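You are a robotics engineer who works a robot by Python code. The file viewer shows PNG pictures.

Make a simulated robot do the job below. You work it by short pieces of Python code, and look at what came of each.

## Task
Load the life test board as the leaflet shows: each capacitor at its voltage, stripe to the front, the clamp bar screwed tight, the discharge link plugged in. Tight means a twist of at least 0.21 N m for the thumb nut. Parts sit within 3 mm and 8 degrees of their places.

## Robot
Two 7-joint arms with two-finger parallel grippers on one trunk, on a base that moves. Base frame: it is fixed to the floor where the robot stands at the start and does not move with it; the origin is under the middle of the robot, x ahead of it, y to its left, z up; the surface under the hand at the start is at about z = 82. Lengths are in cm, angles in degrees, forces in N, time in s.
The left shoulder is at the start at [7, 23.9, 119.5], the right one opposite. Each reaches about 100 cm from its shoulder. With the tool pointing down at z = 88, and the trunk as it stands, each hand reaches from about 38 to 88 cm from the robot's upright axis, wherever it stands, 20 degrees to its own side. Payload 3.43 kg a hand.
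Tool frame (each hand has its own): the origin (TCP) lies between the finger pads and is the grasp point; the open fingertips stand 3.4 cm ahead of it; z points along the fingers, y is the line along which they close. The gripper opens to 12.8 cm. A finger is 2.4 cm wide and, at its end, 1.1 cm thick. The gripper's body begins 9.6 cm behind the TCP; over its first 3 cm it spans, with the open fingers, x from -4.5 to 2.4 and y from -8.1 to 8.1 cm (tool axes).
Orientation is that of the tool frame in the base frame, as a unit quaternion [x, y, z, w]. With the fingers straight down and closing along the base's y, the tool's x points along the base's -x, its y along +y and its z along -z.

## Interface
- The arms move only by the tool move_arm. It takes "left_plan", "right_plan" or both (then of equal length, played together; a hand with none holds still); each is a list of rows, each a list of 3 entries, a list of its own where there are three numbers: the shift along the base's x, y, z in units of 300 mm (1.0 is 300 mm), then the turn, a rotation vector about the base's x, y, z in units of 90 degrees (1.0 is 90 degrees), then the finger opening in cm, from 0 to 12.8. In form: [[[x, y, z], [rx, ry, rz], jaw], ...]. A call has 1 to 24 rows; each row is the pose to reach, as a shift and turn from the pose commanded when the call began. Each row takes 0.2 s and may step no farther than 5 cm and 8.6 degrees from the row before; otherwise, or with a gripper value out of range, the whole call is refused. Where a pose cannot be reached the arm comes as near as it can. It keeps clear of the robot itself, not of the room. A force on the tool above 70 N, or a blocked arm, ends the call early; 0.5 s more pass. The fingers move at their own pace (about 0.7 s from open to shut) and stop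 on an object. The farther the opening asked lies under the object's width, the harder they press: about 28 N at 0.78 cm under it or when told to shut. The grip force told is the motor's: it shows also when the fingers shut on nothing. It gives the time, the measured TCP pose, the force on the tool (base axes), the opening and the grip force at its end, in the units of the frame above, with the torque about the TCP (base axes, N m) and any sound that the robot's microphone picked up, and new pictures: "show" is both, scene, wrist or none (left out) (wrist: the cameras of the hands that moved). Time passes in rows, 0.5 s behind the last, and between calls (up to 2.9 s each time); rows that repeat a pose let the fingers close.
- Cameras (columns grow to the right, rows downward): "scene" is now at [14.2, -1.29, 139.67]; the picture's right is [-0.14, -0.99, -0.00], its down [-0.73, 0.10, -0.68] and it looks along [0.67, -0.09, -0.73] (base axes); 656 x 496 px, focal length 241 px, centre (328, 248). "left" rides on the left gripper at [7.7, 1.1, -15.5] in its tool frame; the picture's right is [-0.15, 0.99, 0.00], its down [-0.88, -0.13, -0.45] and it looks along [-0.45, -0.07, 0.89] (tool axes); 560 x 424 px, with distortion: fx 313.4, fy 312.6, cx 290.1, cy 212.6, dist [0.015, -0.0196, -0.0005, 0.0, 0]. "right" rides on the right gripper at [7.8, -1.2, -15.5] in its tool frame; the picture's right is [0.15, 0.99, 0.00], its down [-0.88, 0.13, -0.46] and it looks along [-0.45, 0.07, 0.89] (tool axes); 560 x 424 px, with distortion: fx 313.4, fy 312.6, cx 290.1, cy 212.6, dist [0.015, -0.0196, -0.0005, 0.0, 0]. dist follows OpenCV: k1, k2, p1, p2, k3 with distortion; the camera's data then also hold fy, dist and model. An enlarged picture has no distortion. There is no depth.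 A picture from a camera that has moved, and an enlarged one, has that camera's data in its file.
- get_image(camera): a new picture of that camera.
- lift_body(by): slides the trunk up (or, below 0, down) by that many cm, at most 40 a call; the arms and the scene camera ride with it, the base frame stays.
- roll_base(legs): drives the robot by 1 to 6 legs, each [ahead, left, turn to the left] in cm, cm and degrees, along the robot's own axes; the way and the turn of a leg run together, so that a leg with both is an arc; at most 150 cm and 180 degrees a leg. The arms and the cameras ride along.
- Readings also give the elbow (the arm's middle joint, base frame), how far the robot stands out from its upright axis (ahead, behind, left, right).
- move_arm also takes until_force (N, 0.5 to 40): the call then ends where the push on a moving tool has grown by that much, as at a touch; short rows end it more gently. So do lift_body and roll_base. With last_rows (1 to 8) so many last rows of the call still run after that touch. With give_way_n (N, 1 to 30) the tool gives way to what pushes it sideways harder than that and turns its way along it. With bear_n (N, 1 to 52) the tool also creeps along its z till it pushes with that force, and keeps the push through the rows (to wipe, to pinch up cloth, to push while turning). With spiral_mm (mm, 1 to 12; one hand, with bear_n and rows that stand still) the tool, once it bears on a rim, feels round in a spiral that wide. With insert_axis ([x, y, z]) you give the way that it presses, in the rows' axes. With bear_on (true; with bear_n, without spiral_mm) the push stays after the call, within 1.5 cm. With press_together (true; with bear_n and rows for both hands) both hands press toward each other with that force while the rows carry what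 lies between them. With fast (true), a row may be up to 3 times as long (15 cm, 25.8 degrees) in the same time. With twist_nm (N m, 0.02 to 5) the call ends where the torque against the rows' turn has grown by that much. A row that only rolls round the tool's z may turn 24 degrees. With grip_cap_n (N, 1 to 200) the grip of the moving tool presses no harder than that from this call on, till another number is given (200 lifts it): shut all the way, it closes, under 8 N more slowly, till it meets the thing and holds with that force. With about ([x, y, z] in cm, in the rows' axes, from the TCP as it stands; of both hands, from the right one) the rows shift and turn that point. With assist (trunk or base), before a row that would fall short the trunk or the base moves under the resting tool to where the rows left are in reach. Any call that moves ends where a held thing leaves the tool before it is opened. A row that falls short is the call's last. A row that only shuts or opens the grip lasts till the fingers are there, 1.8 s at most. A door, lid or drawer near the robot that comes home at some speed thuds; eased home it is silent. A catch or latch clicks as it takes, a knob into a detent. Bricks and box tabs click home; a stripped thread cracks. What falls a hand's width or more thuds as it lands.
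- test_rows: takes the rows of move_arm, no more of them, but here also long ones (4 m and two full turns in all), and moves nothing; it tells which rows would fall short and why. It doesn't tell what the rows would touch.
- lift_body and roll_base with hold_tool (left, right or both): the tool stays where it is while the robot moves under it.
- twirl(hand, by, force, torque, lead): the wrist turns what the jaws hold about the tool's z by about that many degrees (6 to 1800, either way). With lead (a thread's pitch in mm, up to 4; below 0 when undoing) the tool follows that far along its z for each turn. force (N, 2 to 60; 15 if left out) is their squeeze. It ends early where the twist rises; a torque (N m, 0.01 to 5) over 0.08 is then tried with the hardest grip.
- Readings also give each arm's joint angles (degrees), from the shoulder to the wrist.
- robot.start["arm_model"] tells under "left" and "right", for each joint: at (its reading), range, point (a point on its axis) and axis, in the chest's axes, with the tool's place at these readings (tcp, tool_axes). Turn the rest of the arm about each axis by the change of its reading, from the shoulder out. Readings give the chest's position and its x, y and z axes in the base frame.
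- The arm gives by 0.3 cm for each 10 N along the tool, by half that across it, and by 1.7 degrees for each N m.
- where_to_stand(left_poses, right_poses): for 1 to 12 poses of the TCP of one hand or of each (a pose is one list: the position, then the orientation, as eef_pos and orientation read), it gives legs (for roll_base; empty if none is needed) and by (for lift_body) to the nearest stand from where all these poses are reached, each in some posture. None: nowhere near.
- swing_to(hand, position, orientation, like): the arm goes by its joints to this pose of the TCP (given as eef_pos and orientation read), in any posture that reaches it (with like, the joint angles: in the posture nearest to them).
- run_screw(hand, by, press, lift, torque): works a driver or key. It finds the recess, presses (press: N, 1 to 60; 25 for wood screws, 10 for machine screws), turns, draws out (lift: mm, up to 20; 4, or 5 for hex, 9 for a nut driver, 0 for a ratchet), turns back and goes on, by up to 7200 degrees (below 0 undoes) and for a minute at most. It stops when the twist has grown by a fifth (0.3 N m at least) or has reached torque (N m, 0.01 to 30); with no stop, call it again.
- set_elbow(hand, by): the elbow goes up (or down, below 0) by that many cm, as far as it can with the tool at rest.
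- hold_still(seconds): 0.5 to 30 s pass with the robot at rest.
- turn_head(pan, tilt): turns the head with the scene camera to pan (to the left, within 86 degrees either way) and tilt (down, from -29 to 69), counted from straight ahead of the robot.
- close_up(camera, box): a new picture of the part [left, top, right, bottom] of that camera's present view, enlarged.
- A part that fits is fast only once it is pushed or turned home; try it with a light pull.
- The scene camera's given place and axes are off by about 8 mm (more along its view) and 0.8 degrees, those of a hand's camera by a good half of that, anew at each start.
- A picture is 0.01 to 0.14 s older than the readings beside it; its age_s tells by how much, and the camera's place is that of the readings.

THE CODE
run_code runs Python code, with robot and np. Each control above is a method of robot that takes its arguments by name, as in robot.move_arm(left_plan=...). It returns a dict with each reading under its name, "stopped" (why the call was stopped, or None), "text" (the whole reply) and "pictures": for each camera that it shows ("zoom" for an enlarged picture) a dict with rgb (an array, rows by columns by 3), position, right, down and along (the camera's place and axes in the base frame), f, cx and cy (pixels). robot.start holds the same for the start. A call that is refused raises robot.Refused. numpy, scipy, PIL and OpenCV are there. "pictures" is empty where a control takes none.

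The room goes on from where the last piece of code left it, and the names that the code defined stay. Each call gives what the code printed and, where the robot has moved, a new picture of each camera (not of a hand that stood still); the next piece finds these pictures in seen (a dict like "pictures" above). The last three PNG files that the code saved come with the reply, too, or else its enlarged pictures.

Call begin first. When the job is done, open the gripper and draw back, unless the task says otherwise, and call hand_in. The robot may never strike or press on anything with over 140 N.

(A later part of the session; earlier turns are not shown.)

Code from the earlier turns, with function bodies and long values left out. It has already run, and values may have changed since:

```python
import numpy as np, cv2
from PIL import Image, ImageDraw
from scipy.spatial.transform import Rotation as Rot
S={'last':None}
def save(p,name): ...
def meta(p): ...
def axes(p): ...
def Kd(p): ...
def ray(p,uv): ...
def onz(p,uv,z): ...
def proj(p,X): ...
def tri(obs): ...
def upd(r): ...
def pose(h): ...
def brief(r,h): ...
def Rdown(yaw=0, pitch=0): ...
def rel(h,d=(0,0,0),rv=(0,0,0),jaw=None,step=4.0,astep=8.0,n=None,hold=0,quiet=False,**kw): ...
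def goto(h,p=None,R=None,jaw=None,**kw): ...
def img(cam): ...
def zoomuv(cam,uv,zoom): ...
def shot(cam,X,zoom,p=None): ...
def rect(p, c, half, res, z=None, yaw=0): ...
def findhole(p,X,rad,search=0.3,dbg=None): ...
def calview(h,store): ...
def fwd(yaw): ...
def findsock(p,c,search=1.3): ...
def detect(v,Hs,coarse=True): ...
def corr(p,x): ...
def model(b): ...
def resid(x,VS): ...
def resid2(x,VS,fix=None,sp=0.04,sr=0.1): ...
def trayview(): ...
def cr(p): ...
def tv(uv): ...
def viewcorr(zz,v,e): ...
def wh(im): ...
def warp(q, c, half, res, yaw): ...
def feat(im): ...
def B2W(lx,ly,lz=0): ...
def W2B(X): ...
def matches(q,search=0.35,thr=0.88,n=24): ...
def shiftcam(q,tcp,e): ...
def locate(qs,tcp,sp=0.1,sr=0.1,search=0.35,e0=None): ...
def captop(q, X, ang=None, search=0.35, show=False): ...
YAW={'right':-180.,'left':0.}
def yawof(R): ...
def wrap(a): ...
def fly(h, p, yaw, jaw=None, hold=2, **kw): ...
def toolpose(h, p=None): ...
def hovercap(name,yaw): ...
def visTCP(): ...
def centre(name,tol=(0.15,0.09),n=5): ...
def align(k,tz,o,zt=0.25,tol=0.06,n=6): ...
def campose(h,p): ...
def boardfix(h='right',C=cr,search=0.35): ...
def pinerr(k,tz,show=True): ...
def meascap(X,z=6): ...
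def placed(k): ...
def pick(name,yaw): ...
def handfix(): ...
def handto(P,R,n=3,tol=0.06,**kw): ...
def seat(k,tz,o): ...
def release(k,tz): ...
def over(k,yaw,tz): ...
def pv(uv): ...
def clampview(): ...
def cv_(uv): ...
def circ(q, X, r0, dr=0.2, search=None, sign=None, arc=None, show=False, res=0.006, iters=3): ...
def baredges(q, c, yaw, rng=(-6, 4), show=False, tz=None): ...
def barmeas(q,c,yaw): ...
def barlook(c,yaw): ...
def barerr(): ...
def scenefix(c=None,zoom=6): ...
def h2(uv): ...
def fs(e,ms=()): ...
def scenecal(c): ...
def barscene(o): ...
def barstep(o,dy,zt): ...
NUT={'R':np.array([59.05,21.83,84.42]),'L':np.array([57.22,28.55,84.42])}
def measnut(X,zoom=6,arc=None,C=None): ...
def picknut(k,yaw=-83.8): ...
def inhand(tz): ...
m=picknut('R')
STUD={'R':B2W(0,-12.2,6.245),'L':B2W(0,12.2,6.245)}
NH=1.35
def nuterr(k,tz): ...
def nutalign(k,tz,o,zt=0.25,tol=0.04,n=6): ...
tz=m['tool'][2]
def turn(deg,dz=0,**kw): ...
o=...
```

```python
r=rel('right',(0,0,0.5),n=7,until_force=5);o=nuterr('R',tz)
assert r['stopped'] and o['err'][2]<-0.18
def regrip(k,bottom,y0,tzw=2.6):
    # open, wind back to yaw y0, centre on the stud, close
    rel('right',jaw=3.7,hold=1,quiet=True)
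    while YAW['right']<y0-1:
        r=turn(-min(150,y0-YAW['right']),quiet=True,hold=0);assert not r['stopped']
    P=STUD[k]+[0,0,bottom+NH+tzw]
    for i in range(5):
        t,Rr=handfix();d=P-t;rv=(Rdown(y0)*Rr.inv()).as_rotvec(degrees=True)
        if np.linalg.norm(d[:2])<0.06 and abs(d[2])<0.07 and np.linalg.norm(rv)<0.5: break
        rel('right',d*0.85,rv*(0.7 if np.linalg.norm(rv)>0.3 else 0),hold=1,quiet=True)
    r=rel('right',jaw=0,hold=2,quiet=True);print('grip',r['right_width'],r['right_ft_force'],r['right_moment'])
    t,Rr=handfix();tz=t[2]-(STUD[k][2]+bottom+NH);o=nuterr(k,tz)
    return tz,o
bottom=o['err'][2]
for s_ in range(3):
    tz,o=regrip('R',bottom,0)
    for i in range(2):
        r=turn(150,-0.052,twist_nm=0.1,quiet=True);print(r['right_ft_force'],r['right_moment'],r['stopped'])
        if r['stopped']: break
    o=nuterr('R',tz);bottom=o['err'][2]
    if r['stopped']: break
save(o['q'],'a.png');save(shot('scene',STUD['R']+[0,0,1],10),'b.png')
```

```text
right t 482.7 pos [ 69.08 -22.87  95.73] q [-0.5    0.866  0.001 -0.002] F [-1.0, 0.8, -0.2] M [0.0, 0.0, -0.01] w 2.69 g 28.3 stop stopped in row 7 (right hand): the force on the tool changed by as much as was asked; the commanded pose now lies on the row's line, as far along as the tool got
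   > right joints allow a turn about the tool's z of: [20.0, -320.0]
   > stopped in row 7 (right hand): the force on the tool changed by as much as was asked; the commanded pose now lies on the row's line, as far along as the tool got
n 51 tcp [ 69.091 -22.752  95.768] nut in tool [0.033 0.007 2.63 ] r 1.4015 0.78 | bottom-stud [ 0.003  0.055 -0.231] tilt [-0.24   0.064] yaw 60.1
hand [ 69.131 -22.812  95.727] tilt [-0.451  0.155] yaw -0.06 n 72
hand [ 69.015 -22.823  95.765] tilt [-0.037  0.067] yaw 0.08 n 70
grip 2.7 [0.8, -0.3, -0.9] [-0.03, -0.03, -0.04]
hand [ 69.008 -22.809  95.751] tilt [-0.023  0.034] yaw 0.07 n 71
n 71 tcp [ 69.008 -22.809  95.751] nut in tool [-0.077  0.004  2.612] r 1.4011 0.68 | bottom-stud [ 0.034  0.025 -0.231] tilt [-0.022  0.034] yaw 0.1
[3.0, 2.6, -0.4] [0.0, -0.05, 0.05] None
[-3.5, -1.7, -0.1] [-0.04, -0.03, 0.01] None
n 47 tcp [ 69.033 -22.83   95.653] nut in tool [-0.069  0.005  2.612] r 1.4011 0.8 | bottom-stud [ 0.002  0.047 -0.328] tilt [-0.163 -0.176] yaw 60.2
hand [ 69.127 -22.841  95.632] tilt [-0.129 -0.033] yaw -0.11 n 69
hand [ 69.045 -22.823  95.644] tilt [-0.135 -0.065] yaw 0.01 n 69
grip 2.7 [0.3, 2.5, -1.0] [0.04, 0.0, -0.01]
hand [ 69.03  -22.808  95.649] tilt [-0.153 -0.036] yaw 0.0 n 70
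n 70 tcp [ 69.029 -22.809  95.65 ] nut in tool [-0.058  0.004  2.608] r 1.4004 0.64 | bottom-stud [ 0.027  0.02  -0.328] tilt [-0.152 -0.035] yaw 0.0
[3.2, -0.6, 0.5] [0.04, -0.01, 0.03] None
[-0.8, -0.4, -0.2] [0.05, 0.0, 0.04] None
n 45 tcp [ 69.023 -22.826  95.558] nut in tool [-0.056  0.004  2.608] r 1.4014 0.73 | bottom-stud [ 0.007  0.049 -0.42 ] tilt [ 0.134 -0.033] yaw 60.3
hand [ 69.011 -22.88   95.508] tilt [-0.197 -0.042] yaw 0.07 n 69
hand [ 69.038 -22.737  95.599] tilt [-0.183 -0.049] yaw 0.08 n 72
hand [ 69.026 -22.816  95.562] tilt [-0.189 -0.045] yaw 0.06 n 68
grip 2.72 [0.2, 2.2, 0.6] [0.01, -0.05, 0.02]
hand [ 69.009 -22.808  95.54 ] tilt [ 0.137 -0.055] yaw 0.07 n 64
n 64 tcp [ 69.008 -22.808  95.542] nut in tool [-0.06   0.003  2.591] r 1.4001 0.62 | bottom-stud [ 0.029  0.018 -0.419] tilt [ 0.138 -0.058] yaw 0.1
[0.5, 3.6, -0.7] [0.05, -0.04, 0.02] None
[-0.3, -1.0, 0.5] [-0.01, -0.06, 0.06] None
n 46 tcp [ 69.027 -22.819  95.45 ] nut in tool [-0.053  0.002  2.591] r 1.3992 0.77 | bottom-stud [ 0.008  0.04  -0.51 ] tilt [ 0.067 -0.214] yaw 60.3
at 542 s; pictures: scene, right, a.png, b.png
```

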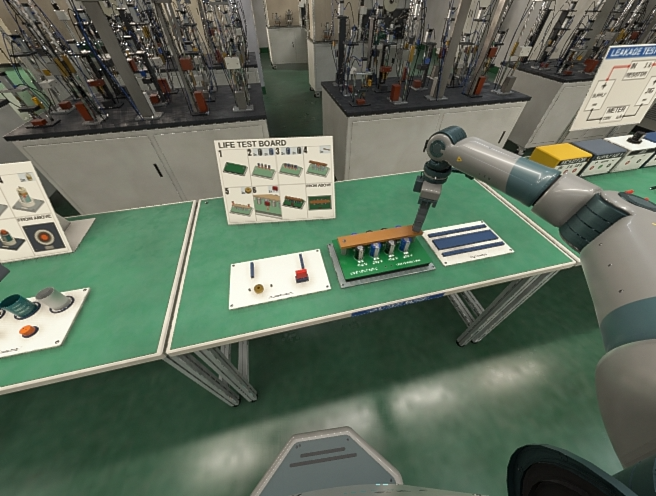

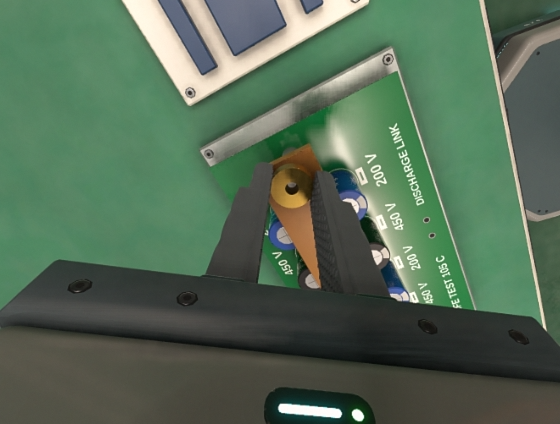

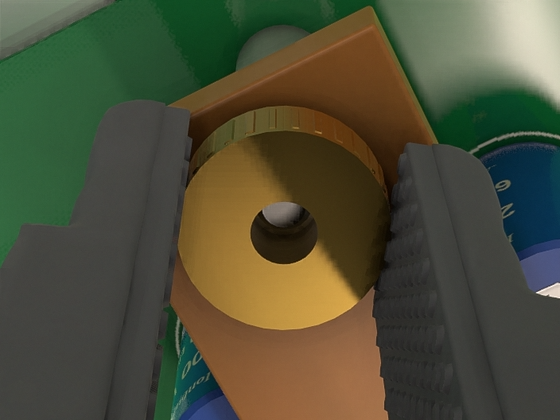

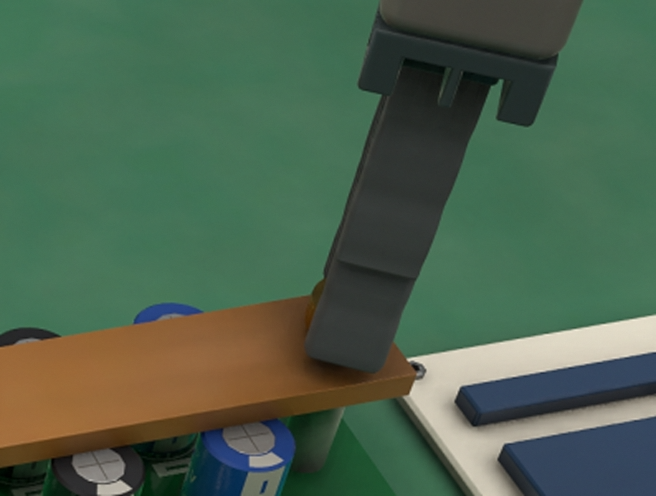

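```python
print({k:S['last'][k] for k in ('left_eef_pos','chest position','trunk travel left (down, up)','right_joint angles')})
def slowturn(deg,dz,per=3,**kw):
    r=rel('right',(0,0,dz),(0,0,-deg),n=int(round(deg/per)),quiet=True,**kw)
    YAW['right']=YAW['right']+wrap(yawof(pose('right')[1])-(YAW['right']-deg/2))-deg/2
    print('yaw',round(YAW['right'],1),r['right_ft_force'],r['right_moment'],r['stopped'],[l for l in r['text'].split('\n') if 'heard' in l]);return r
def rundown(k,bottom,y0,strokes,span=300):
    for s_ in range(strokes):
        tz,o=regrip(k,bottom,y0)
        for i in range(span//60):
            r=slowturn(60,-0.019,twist_nm=0.1)
            if r['stopped'] or r['right_moment'][2]>0.13: break
        o=nuterr(k,tz);bottom=o['err'][2]
        if r['stopped'] or r['right_moment'][2]>0.13: break
    return r,o,tz,bottom
r,o,tz,bottom=rundown('R',bottom,0,3)
save(o['q'],'a.png');save(shot('scene',STUD['R']+[0,0,1],10),'b.png')
```

```text
{'left_eef_pos': [40.11, 62.69, 120.72], 'chest position': [0.44, 14.31, 123.87], 'trunk travel left (down, up)': [-71.7, 22.3], 'right_joint angles': [76.6, 45.7, -74.2, 79.7, -100.6, 94.1, 152.0]}
hand [ 69.024 -22.878  95.431] tilt [-0.178 -0.169] yaw 0.01 n 68
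grip 2.68 [0.0, 0.9, 0.1] [0.06, 0.04, 0.01]
hand [ 69.012 -22.8    95.438] tilt [ 0.207 -0.195] yaw 0.04 n 66
n 66 tcp [ 69.012 -22.8    95.437] nut in tool [-0.048  0.     2.578] r 1.3993 0.66 | bottom-stud [ 0.025  0.014 -0.511] tilt [ 0.205 -0.194] yaw 0.0
yaw -59.6 [-0.2, 2.8, 0.3] [0.02, -0.02, 0.03] None []
yaw -120.0 [0.4, 2.7, 0.2] [0.03, -0.05, 0.01] None []
yaw -179.7 [0.9, 1.1, 1.6] [0.0, 0.0, 0.03] None []
yaw -239.6 [2.5, -1.5, -0.5] [-0.03, -0.02, 0.1] None []
yaw -284.0 [-0.1, 1.1, 0.4] [0.04, -0.01, -0.15] stopped in row 16 (right hand): the torque grew by the amount asked; the commanded pose is now the measured one []
n 35 tcp [ 69.065 -22.776  95.382] nut in tool [0.004 0.002 2.578] r 1.3981 0.74 | bottom-stud [ 0.002  0.048 -0.566] tilt [-0.171  0.014] yaw 76.0
at 576 s; pictures: scene, right, a.png, b.png
```

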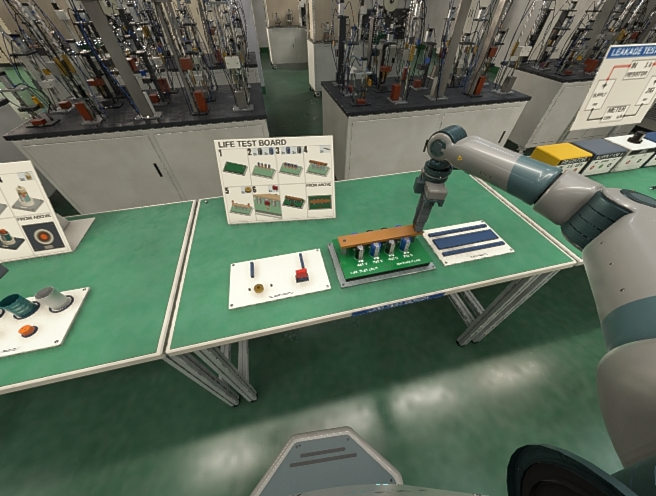

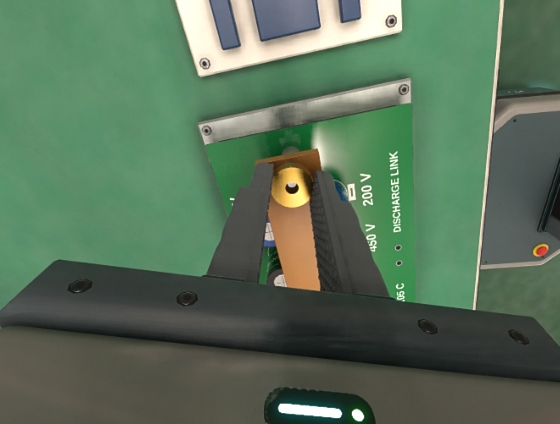

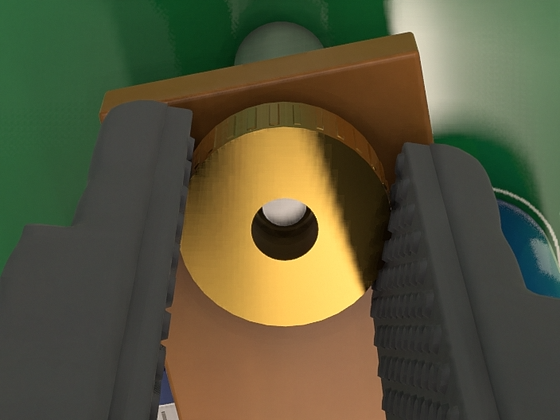

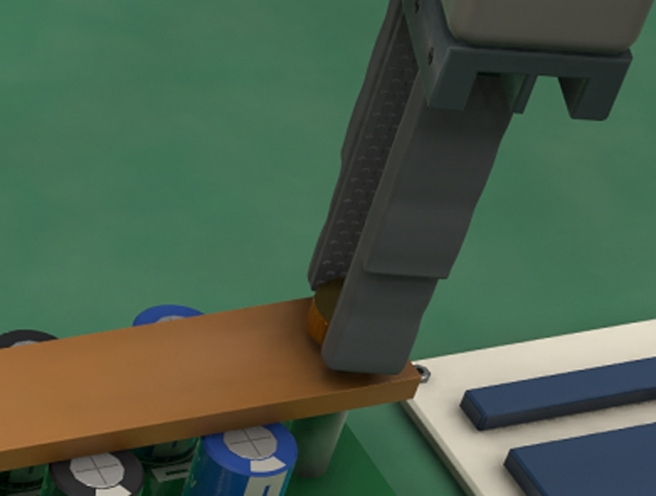

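```python
tz,o=regrip('R',bottom,-20)
save(shot('scene',STUD['R']+[0,0,0],10),'b.png');save(o['q'],'a.png')
def mz(n=3):
    v=[]
    for i in range(n):
        r=upd(robot.hold_still(seconds=0.5));v.append(r['right_moment'][2])
    return float(np.mean(v))
print('zero',mz(5))
for i in range(8):
    r=slowturn(2,0,per=1,hold=1);t=mz();print('   torque',round(t,3))
    if t>0.28: break
```

```text
hand [ 68.989 -22.79   95.389] tilt [ 0.247 -0.017] yaw -19.69 n 46
hand [ 69.095 -22.871  95.411] tilt [0.145 0.091] yaw -19.64 n 47
hand [ 69.108 -22.813  95.363] tilt [0.117 0.042] yaw -20.03 n 45
hand [ 69.009 -22.838  95.335] tilt [0.101 0.057] yaw -20.13 n 45
grip 2.67 [0.2, 0.6, -0.3] [0.06, -0.03, 0.03]
hand [ 69.048 -22.816  95.331] tilt [0.1   0.125] yaw -20.1 n 45
n 45 tcp [ 69.048 -22.816  95.331] nut in tool [-0.009 -0.001  2.527] r 1.3965 0.77 | bottom-stud [ 0.014  0.016 -0.566] tilt [0.1   0.125] yaw -20.1
zero 0.024
yaw -21.7 [-0.3, 2.1, -0.9] [0.02, -0.05, 0.21] None []
   torque 0.087
yaw -23.7 [-0.9, 1.4, -0.1] [-0.01, -0.05, 0.21] None []
   torque 0.093
yaw -25.7 [-0.7, 1.7, 1.1] [0.08, -0.07, 0.24] None []
   torque 0.083
yaw -27.8 [-0.8, 1.1, -0.9] [0.04, -0.04, 0.25] None []
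   torque 0.123
yaw -29.5 [-0.6, 2.0, -0.5] [0.01, -0.06, 0.27] None []
   torque 0.09
yaw -31.8 [-0.1, 1.4, -0.4] [0.02, -0.02, 0.2] None []
   torque 0.1
yaw -33.7 [0.5, 1.8, 0.5] [0.05, -0.02, 0.26] None []
   torque 0.093
yaw -35.6 [-0.7, 1.1, 0.2] [0.07, -0.08, 0.24] None []
   torque 0.103
at 608 s; pictures: scene, right, b.png, a.png
```

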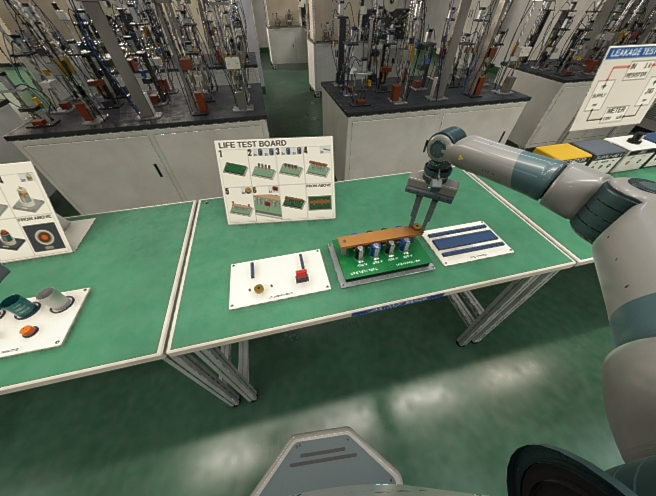

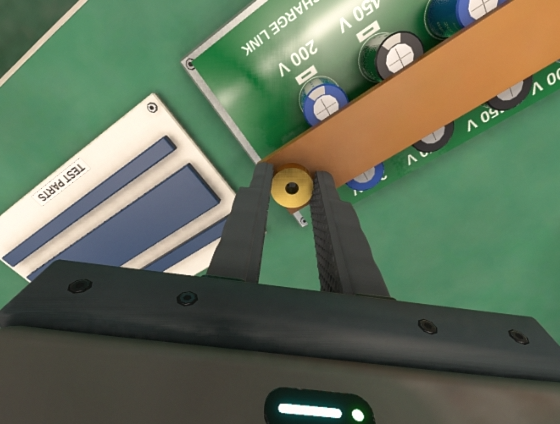

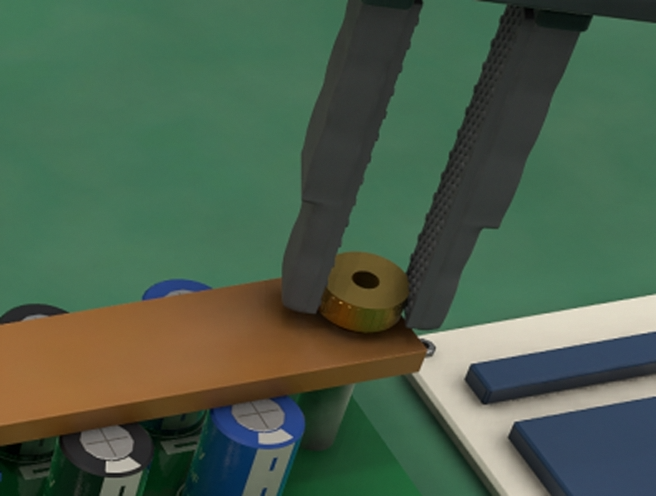

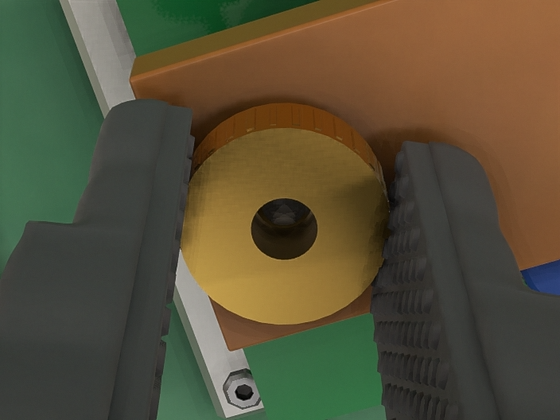

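```python
def knurl():
    return zoomuv('right',(293,168),6)['rgb']
ks=[knurl()];log=[]
for i in range(14):
    r=slowturn(3,0,per=1);log.append(r['right_moment'][2])
    if i in(0,3): ks.append(knurl())
    if len(log)>=3 and np.mean(log[-3:])>0.32: break
ks.append(knurl());print(log)
save(np.vstack([cv2.resize(k[150:290,140:420],None,fx=3,fy=2,interpolation=cv2.INTER_CUBIC) for k in ks]),'a.png')
```

```text
yaw -38.4 [1.8, 1.0, -0.2] [0.06, -0.07, 0.27] None []
yaw -41.5 [-0.1, 2.3, 0.2] [0.0, -0.03, 0.27] None []
yaw -44.7 [0.9, 1.9, -0.3] [0.02, 0.0, 0.28] None []
yaw -47.3 [-0.7, 1.3, -0.5] [0.01, 0.02, 0.28] None []
yaw -50.3 [-0.7, 1.8, -0.1] [0.02, -0.09, 0.3] None []
yaw -53.5 [-1.1, 1.9, 0.0] [0.06, -0.05, 0.23] None []
yaw -56.3 [-0.6, 2.5, -0.2] [0.05, -0.04, 0.32] None []
yaw -59.3 [0.4, 1.5, 0.4] [0.03, -0.03, 0.3] None []
yaw -62.4 [0.4, 1.7, 0.4] [0.0, 0.03, 0.32] None []
yaw -65.3 [2.4, -0.5, -0.6] [-0.02, -0.05, 0.27] None []
yaw -68.8 [2.4, 0.4, -1.0] [0.06, -0.07, 0.13] None []
yaw -71.3 [1.5, 2.3, -2.2] [0.04, -0.09, 0.21] None []
yaw -74.7 [3.4, -0.5, -1.8] [0.0, -0.08, 0.18] None []
yaw -77.7 [2.5, -0.1, -0.5] [0.02, -0.06, 0.18] None []
[0.27, 0.27, 0.28, 0.28, 0.3, 0.23, 0.32, 0.3, 0.32, 0.27, 0.13, 0.21, 0.18, 0.18]
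at 622 s; pictures: scene, right, a.png
```

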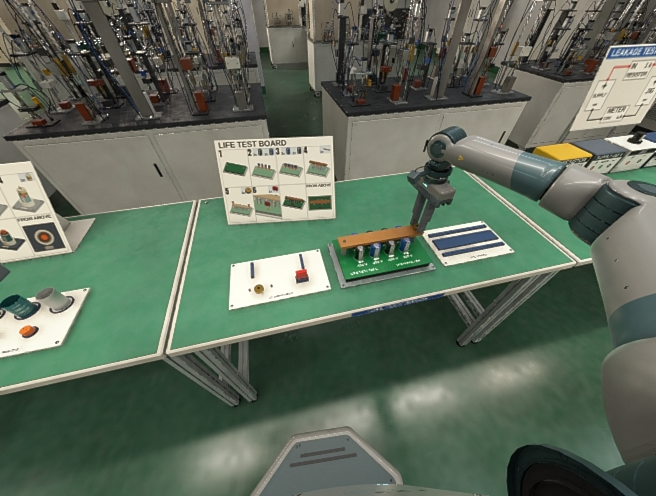

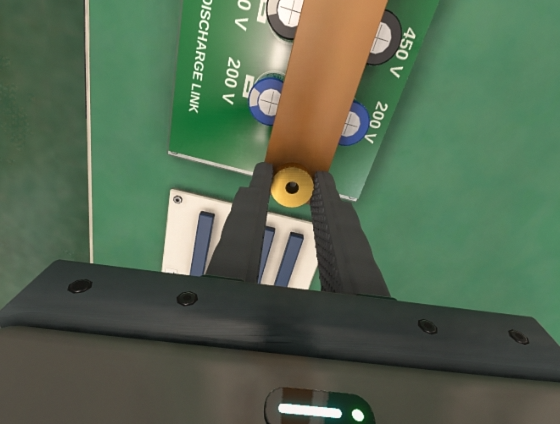

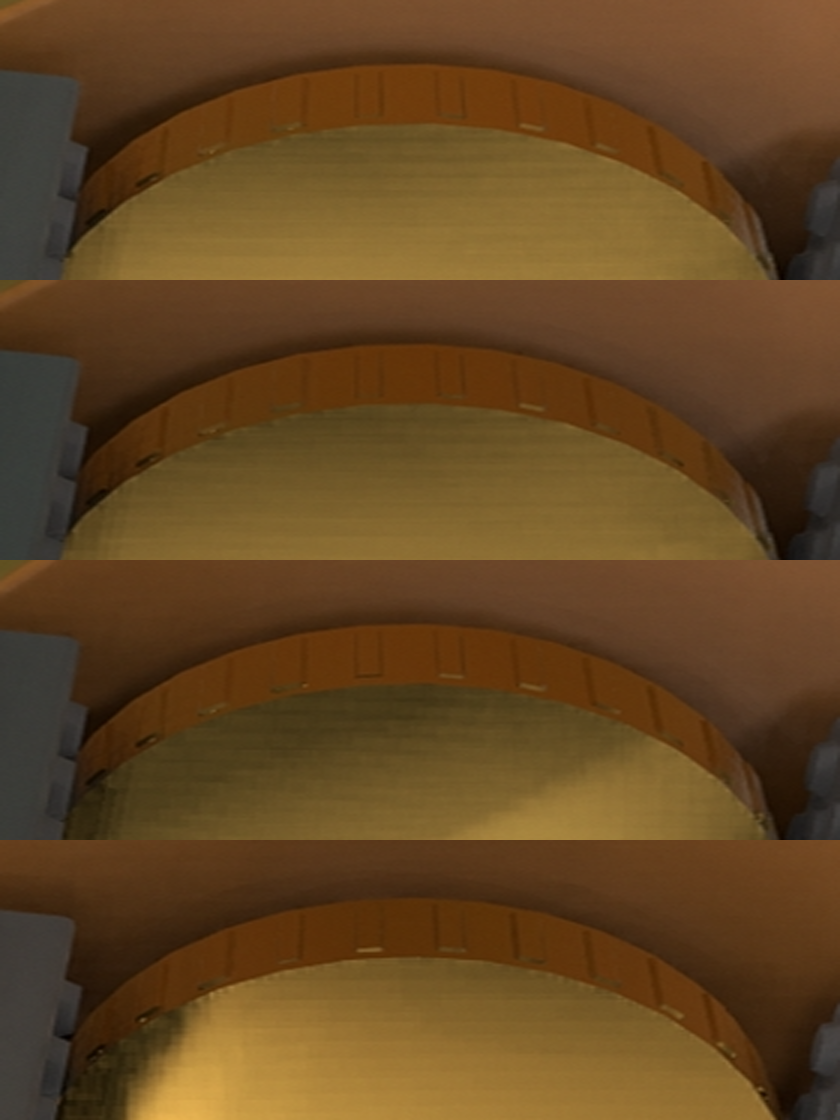

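```python
ks=[knurl()]
r=slowturn(3,0,per=1);print(r['text']);ks.append(knurl())
o=nuterr('R',tz)
save(np.vstack([cv2.resize(k[150:290,140:420],None,fx=3,fy=2,interpolation=cv2.INTER_CUBIC) for k in ks]),'a.png');save(shot('scene',STUD['R']+[0,0,0],10),'b.png')
```

```text
yaw -80.8 [2.7, 0.6, -0.6] [0.01, -0.04, 0.15] None []
time_s: 623.1
left_eef_pos: [40.04, 62.78, 120.78]
left_orientation: [0.0, 1.0, 0.0, -0.001]
left_ft_force: [-0.5, -0.2, -1.0]
left_moment: [-0.01, -0.01, 0.0]
left_width: 12.8
left_gripper_force: 0.1
left_joint angles: [128.1, 81.6, -96.6, 118.2, -69.3, 114.2, -139.2]
left_elbow: [14.81, 79.98, 129.39]
right_eef_pos: [69.0, -22.81, 95.39]
right_orientation: [0.648, 0.762, 0.002, 0.0]
right_ft_force: [2.7, 0.6, -0.6]
right_moment: [0.01, -0.04, 0.15]
right_width: 2.66
right_gripper_force: 27.7
right_joint angles: [80.9, 46.6, -81.9, 79.9, -96.5, 89.9, -66.3]
right_elbow: [38.33, -38.37, 119.41]
right joints allow a turn about the tool's z of: [240.0, -100.0]
trunk travel left (down, up): [-71.8, 22.2]
robot x, y, heading: [-0.05, 14.63, 0.0]
stands out: [75.8, 29.9, 73.3, 60.4]
chest position: [0.5, 14.4, 123.96]
chest axes: [[1.0, -0.0009, -0.0042], [0.0009, 1.0, -0.0005], [0.0042, 0.0005, 1.0]]
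head pan, tilt: [-7.8, 47.1]
n 45 tcp [ 69.039 -22.827  95.384] nut in tool [ 0.02  -0.001  2.527] r 1.3937 0.82 | bottom-stud [-0.005  0.027 -0.513] tilt [0.131 0.115] yaw -80.7
at 623 s; pictures: scene, right, a.png, b.png
```

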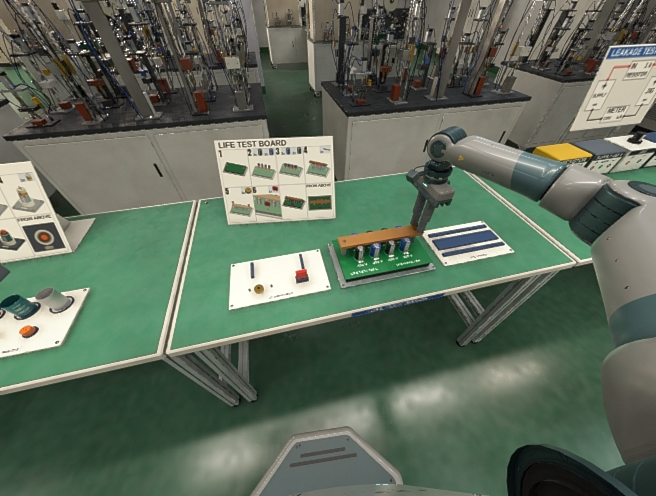

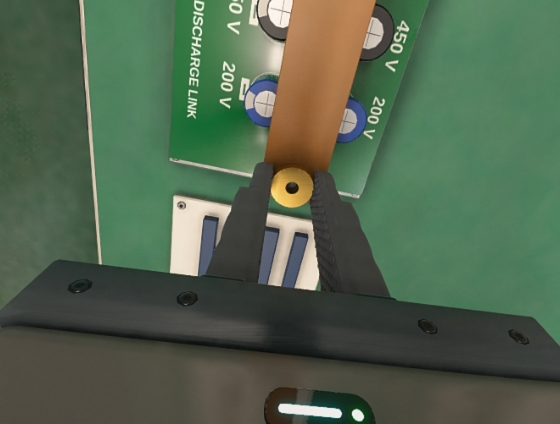

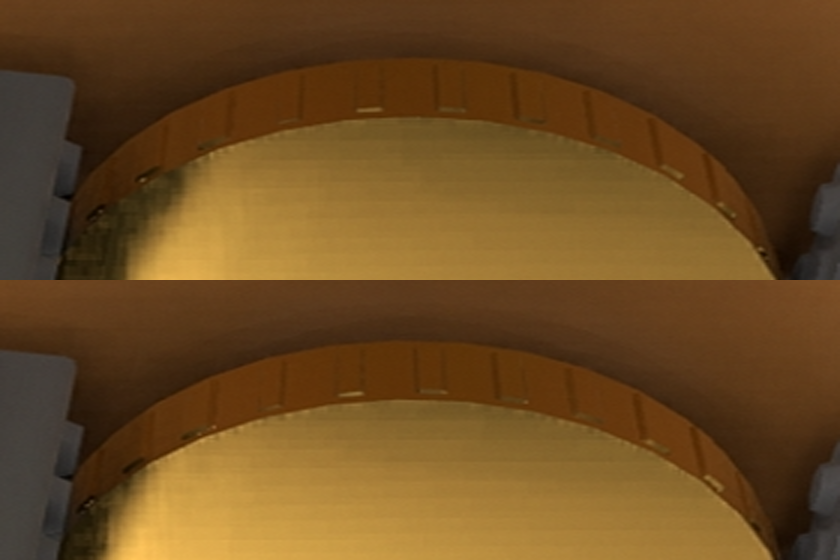

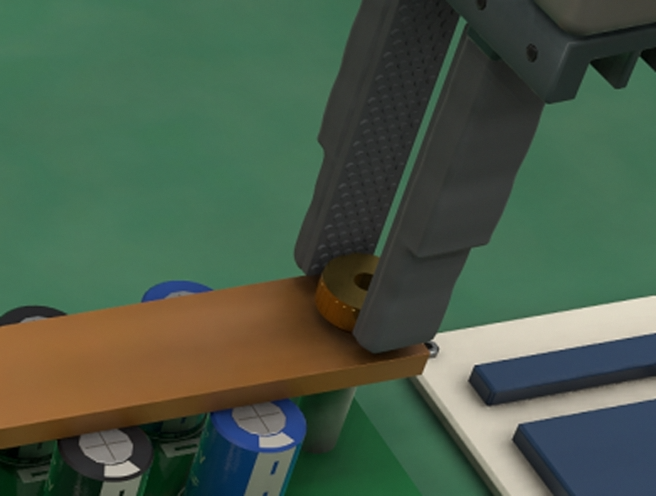

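```python
rel('right',jaw=3.8,hold=1,quiet=True)
r=rel('right',(0,0,6),step=1.5,until_force=4,quiet=True);assert not r['stopped']
fly('right',list(NUT['L'][:2])+[101],-83.8,jaw=4.4,quiet=True,hold=0)
r=fly('right',list(NUT['L'][:2])+[92],-83.8,until_force=4)
m=picknut('L');save(m['q'],'c.png')
tz=m['tool'][2]
fly('right',(58,27,101),-83.8,quiet=True,hold=0)
r=fly('right',list(STUD['L'][:2])+[101],25)
r=fly('right',list(STUD['L'][:2])+[97.5],25,step=1.5,until_force=3,quiet=True)
o=nuterr('L',tz);o=nutalign('L',tz,o,tol=0.045)
save(o['q'],'a.png');save(shot('scene',STUD['L']+[0,0,1],10),'b.png')
```

```text
right t 634.9 pos [57.17 28.67 92.08] q [ 0.669  0.743 -0.002 -0.001] F [0.2, -0.4, 0.3] M [0.0, 0.0, -0.01] w 4.37 g 0.0 stop None
   > right joints allow a turn about the tool's z of: [190.0, -150.0]
nut [57.215 28.612 84.37 ] 1.3971 0.97 hole [ 0.001 -0.001  0.   ] 0.44 0.99 tool [-0.103 -0.078  7.765]
nut [57.155 28.463 84.37 ] 1.4735 0.27 hole [-0.006  0.044  0.   ] 0.447 0.48 tool [ 0.127 -0.045  2.221]
tz 1.3231336823387772
nut [57.215 28.582 84.37 ] 1.4502 0.21 hole [0.008 0.039 0.   ] 0.458 0.46 tool [0.193 0.194 2.259]
tz 1.6360979972572829
nut [57.073 28.379 84.37 ] 1.4011 0.26 hole [ 0.054 -0.023  0.   ] 0.4 0.58 tool [-0.24  -0.227  2.33 ]
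tz 2.3166704412522674
nut [57.132 28.541 84.37 ] 1.3885 0.26 hole [-0.029  0.06   0.   ] 0.439 0.59 tool [0.123 0.102 2.205]
tz 2.3535674505875805
nut [57.322 28.506 84.37 ] 1.3855 0.28 hole [-0.032 -0.012  0.   ] 0.423 0.41 tool [0.033 0.108 2.173]
tz 2.361523513387063
nut [57.219 28.567 84.37 ] 1.4502 0.19 hole [-0.058  0.069  0.   ] 0.459 0.56 tool [0.083 0.034 2.197]
tz 1.5729364145705378
right t 642.1 pos [57.15 28.58 86.66] q [0.668 0.745 0.002 0.   ] F [-1.1, -1.1, -0.2] M [0.04, 0.02, 0.0] w 0.0 g 19.7 stop None
   > right joints allow a turn about the tool's z of: [200.0, -150.0]
Traceback (most recent call last):
  File "code64", line 5, in <module>
    m=picknut('L');save(m['q'],'c.png')
  File "code55", line 11, in picknut
    r=rel('right',jaw=0,hold=1); assert 2.5<r['right_width']<2.9
                                        ^^^^^^^^^^^^^^^^^^^^^^^^
AssertionError
at 642 s; pictures: scene, right, 2004_zoom.png, 2007_zoom.png, 2010_zoom.png
```

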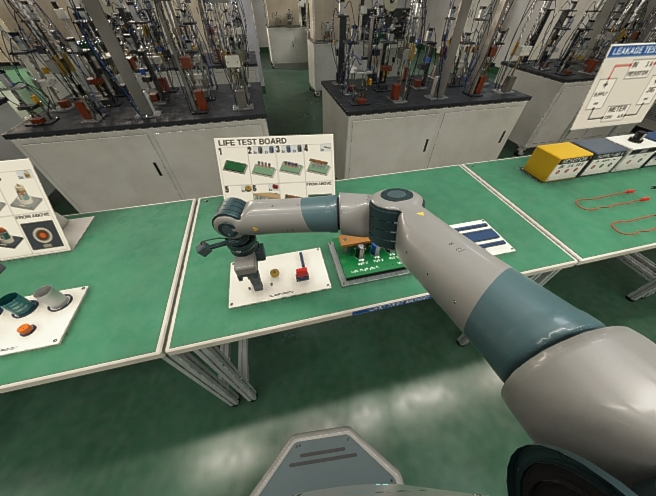

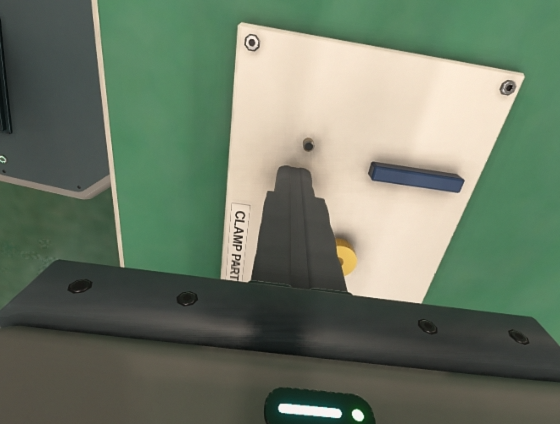

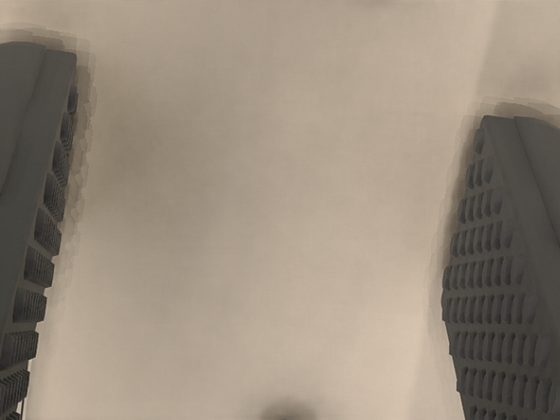

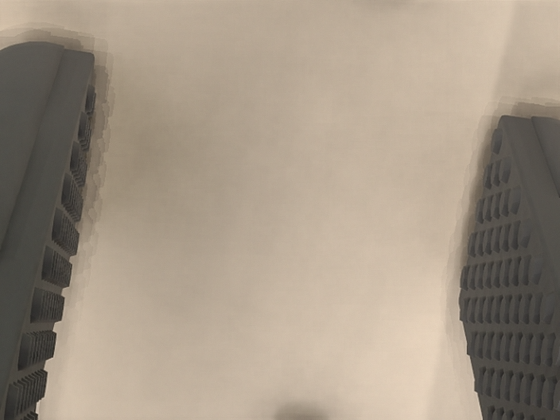

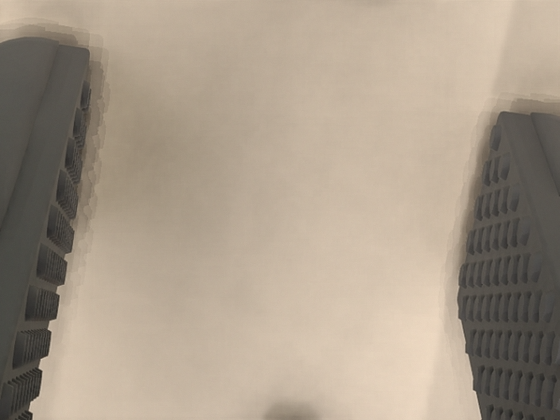

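```python
print(S['last']['right_joint angles'],S['last']['right_elbow'])
save(shot('scene',(59,25,84),8),'c.png')
r=rel('right',(0,0,7),step=1.2,until_force=4)
r=rel('right',jaw=4.4,hold=1)
p=img('right');save(zoomuv('right',(310,170),2.5),'a.png')
save(shot('scene',(59,25,84),8),'b.png')
```

```text
[77.3, -2.6, -92.4, 78.0, -102.4, 85.2, -14.8] [48.62, -4.36, 113.69]
right t 645.5 pos [57.29 28.48 93.52] q [ 0.669  0.743  0.003 -0.002] F [0.1, 0.5, 1.0] M [-0.01, 0.02, 0.01] w 0.0 g 19.3 stop None
   > right joints allow a turn about the tool's z of: [190.0, -150.0]
right t 646.3 pos [57.26 28.52 93.47] q [ 0.669  0.743  0.003 -0.001] F [-0.4, -0.1, -0.4] M [0.03, 0.0, -0.03] w 4.39 g 0.0 stop None
   > right joints allow a turn about the tool's z of: [190.0, -150.0]
at 646 s; pictures: scene, right, c.png, a.png, b.png
```

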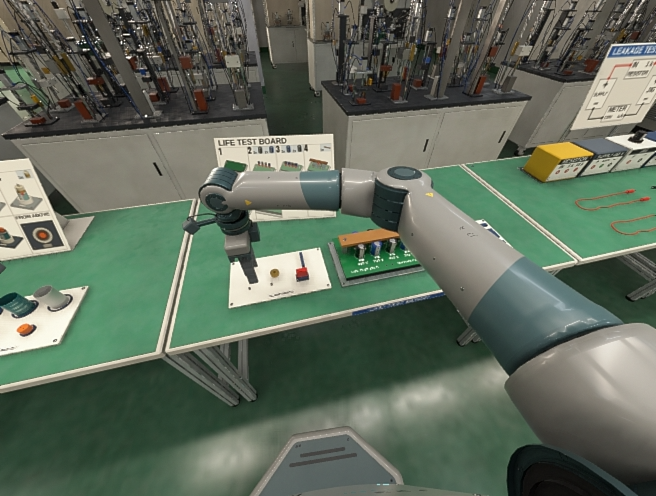

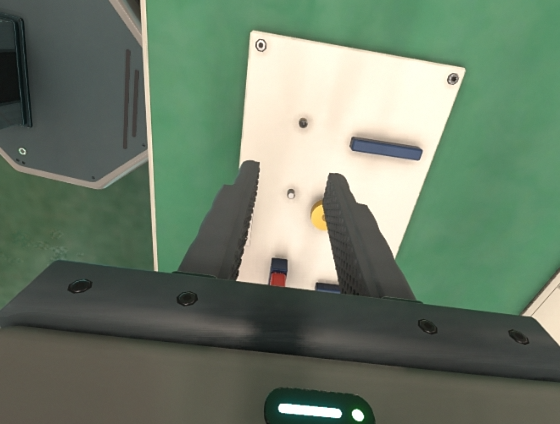

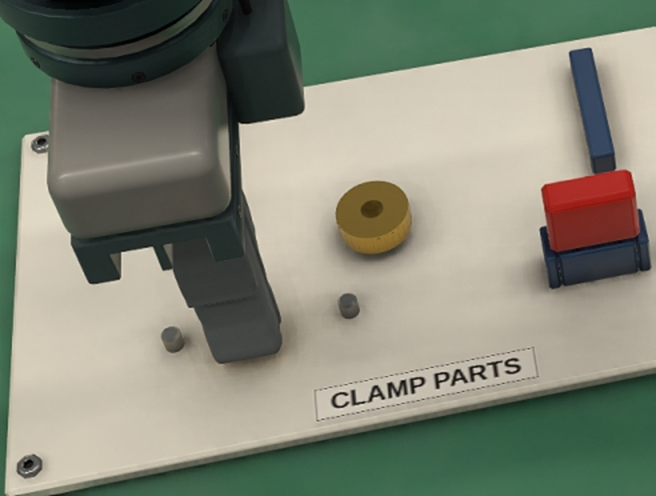

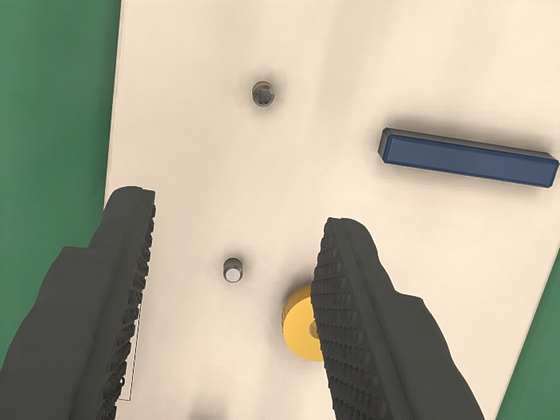

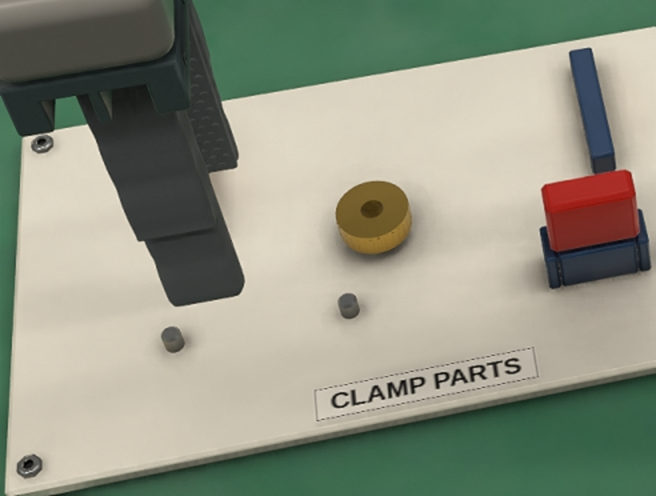

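```python
import glob,os
fs_=sorted(glob.glob('19[6-9]*.png')+glob.glob('200*.png'));print(fs_)
sel=[f for f in fs_ if 'right' in f][-8:]
if sel: save(np.vstack([np.hstack([np.array(Image.open(f).convert('RGB').resize((400,303))) for f in sel[i*4:i*4+4]]) for i in range(len(sel)//4)]),'c.png');print(sel)
p=cr(img('right'));X=onz(p,(325,216),84.37);print(X)
r=fly('right',list(X[:2])+[93],-83.8,quiet=True)
m=measnut(X);m=measnut(m['c']);save(m['q'],'a.png');save(m['im'],'b.png')
```

```text
[]
[61.67  23.928 84.37 ]
nut [61.893 23.981 84.37 ] 1.3998 0.88 hole [ 0.    -0.001  0.   ] 0.438 1.0 tool [-0.011  0.278  8.799]
nut [61.896 23.975 84.37 ] 1.4016 0.87 hole [ 0.    -0.001  0.   ] 0.438 1.0 tool [-0.017  0.28   8.799]
at 648 s; pictures: scene, right, a.png, b.png
```

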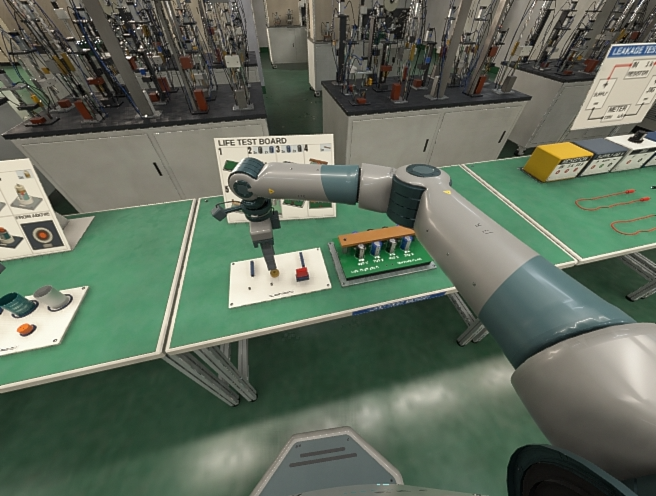

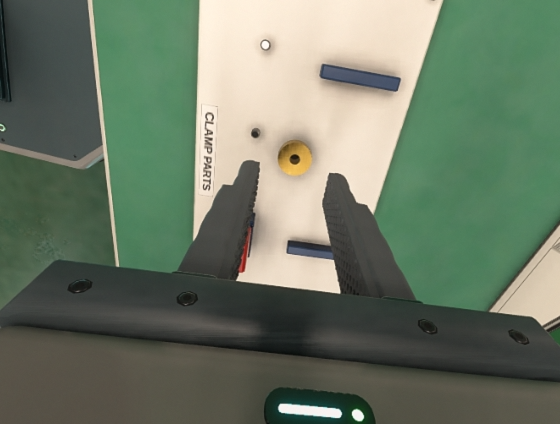

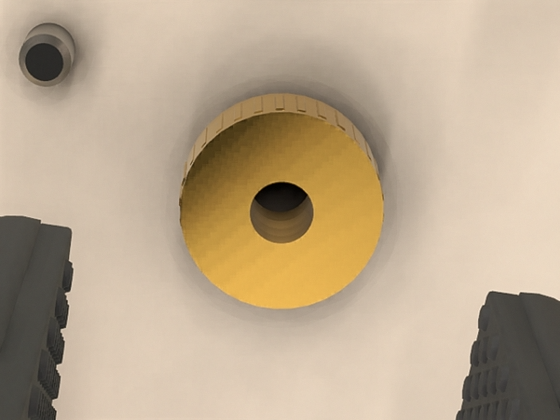

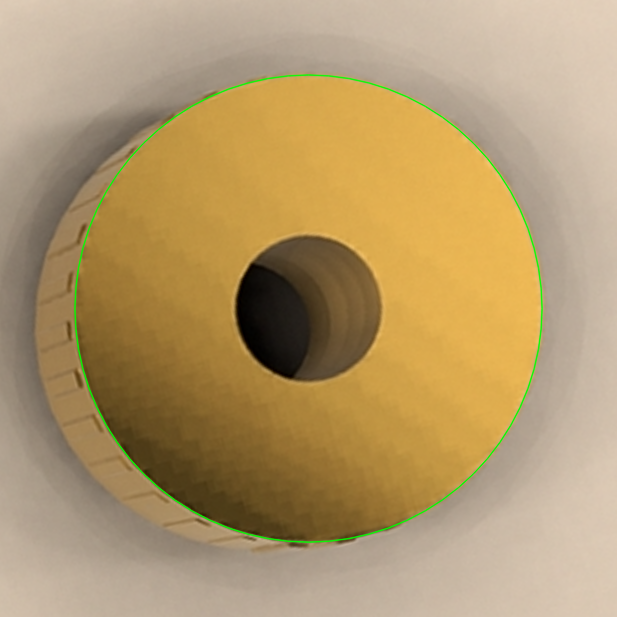

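```python
X=m['c'].copy();rel('right',jaw=5.0,quiet=True)
for zt in (91,89.3,88.3,87.6,87.0):
    m=measnut(X);assert abs(m['r']-1.4)<0.02 and np.linalg.norm(m['c']-X)<0.3
    d=np.r_[m['c'][:2],zt]-m['tcp'];rv=(Rdown(-83.8)*m['R'].inv()).as_rotvec(degrees=True)
    r=rel('right',d,rv*(np.linalg.norm(rv)>0.4),step=0.5,hold=1,until_force=2.5,quiet=True);print(r['right_ft_force'],r['stopped']);assert not r['stopped']
for i in range(4):
    m=measnut(X);assert abs(m['r']-1.4)<0.02 and np.linalg.norm(m['c']-X)<0.3
    if abs(m['tool'][0])<0.06 and abs(m['tool'][1])<0.07: break
    d=m['c']-m['tcp'];d[2]=0;rel('right',d*0.85,hold=1,quiet=True)
save(m['q'],'a.png')
rel('right',jaw=3.3,hold=1,quiet=True)
r=rel('right',jaw=0,hold=1); assert 2.5<r['right_width']<2.9
m=measnut(X)
rel('right',(0,0,2),step=0.6,quiet=True);r=rel('right',(0,0,9.5),step=3)
m=inhand(m['tool'][2]);save(m['q'],'b.png')
```

```text
nut [61.871 24.015 84.37 ] 1.4026 0.88 hole [-0.    -0.001  0.   ] 0.438 1.0 tool [0.019 0.263 8.794]
[-0.4, 0.0, -0.1] None
nut [61.878 24.08  84.37 ] 1.3953 0.91 hole [ 0. -0.  0.] 0.436 1.0 tool [-0.07  -0.008  6.52 ]
[0.1, 0.6, -0.3] None
nut [61.846 24.125 84.37 ] 1.3955 0.89 hole [ 0.    -0.001  0.   ] 0.437 1.0 tool [-0.022  0.056  4.904]
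[-0.5, 0.7, -0.8] None
nut [62.011 24.068 84.37 ] 1.4076 0.9 hole [-0.    -0.002  0.   ] 0.441 1.0 tool [-0.089 -0.01   4.156]
[0.1, -0.2, 0.9] None
nut [61.899 24.019 84.37 ] 1.4033 0.88 hole [-0.    -0.002  0.   ] 0.439 1.0 tool [0.066 0.028 3.129]
[0.5, -0.3, 0.3] stopped in row 3 (right hand): the force on the tool changed by as much as was asked; the commanded pose now lies on the row's line, as far along as the tool got
Traceback (most recent call last):
  File "code67", line 5, in <module>
    r=rel('right',d,rv*(np.linalg.norm(rv)>0.4),step=0.5,hold=1,until_force=2.5,quiet=True);print(r['right_ft_force'],r['stopped']);assert not r['stopped']
                                                                                                                                           ^^^^^^^^^^^^^^^^
AssertionError
at 654 s; pictures: scene, right, 2038_zoom.png, 2041_zoom.png, 2044_zoom.png
```

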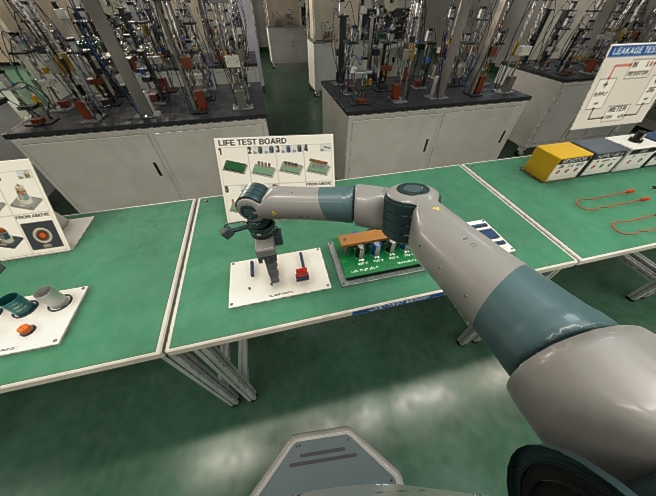

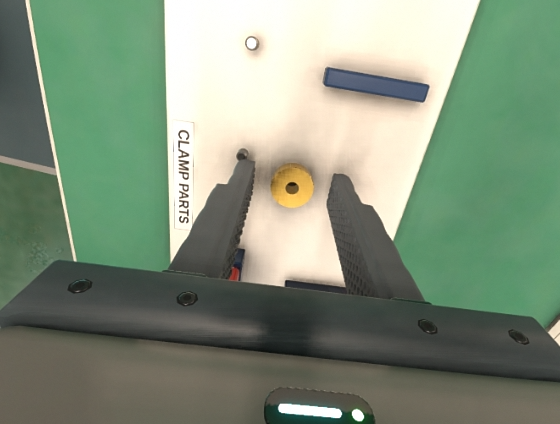

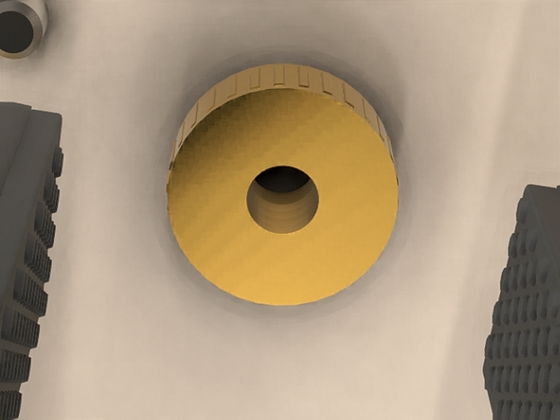

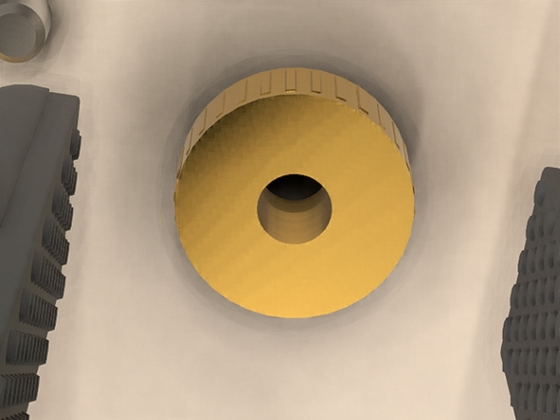

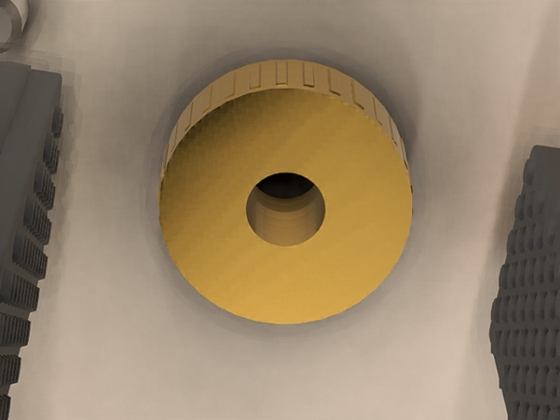

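```python
rel('right',(0,0,0.4),hold=1,quiet=True)
m=measnut(X);d=m['c']-m['tcp'];d[2]=0;rel('right',d*0.9,hold=1,quiet=True)
rel('right',jaw=3.5,hold=1,quiet=True)
m=measnut(X);assert abs(m['r']-1.4)<0.02 and abs(m['tool'][1])<0.2
r=rel('right',np.r_[m['c'][:2],86.97]-m['tcp'],step=0.2,hold=1,until_force=2.5);assert not r['stopped']
for i in range(4):
    m=measnut(X);assert abs(m['r']-1.4)<0.02 and np.linalg.norm(m['c']-X)<0.3
    if abs(m['tool'][0])<0.06 and abs(m['tool'][1])<0.07: break
    d=m['c']-m['tcp'];d[2]=0;rel('right',d*0.85,hold=1,quiet=True)
save(m['q'],'a.png')
r=rel('right',jaw=0,hold=1); assert 2.5<r['right_width']<2.9
m=measnut(X)
rel('right',(0,0,2),step=0.6,quiet=True);r=rel('right',(0,0,9.5),step=3)
m=inhand(m['tool'][2]);save(m['q'],'b.png')
```

```text
nut [61.855 23.868 84.37 ] 1.4125 0.86 hole [-0.    -0.002  0.   ] 0.442 1.0 tool [-0.131  0.067  3.232]
nut [61.936 23.957 84.37 ] 1.4022 0.86 hole [ 0.    -0.002  0.   ] 0.438 1.0 tool [ 0.044 -0.005  3.092]
right t 657.0 pos [61.98 23.97 86.89] q [ 0.667  0.745 -0.001  0.001] F [1.0, -0.1, -0.3] M [0.0, -0.02, 0.01] w 3.5 g 0.1 stop None
   > right joints allow a turn about the tool's z of: [200.0, -150.0]
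nut [61.798 24.004 84.37 ] 1.4036 0.87 hole [-0.    -0.002  0.   ] 0.439 1.0 tool [0.002 0.003 2.664]
right t 657.7 pos [61.97 23.97 86.87] q [ 0.668  0.744 -0.003  0.   ] F [-0.5, 0.0, 1.0] M [-0.02, -0.02, -0.01] w 2.64 g 28.0 stop None
   > right joints allow a turn about the tool's z of: [200.0, -150.0]
nut [61.813 23.993 84.37 ] 1.4083 0.68 hole [-0.001 -0.002  0.   ] 0.441 1.0 tool [-0.018  0.014  2.652]
right t 660.3 pos [62.2  23.88 98.5 ] q [ 0.669  0.744 -0.002  0.   ] F [-0.1, 0.0, -0.3] M [-0.02, -0.03, 0.01] w 2.64 g 27.9 stop None
   > right joints allow a turn about the tool's z of: [200.0, -150.0]
nut [62.16  23.925 95.843] 1.4074 0.73 hole [-0.002  0.     0.   ] 0.443 0.99 tool [-0.018  0.014  2.652]
nut [62.146 23.968 95.942] 1.3982 0.73 hole [-0.001  0.     0.   ] 0.44 0.99 tool [0.026 0.004 2.554]
at 660 s; pictures: scene, right, a.png, b.png
```

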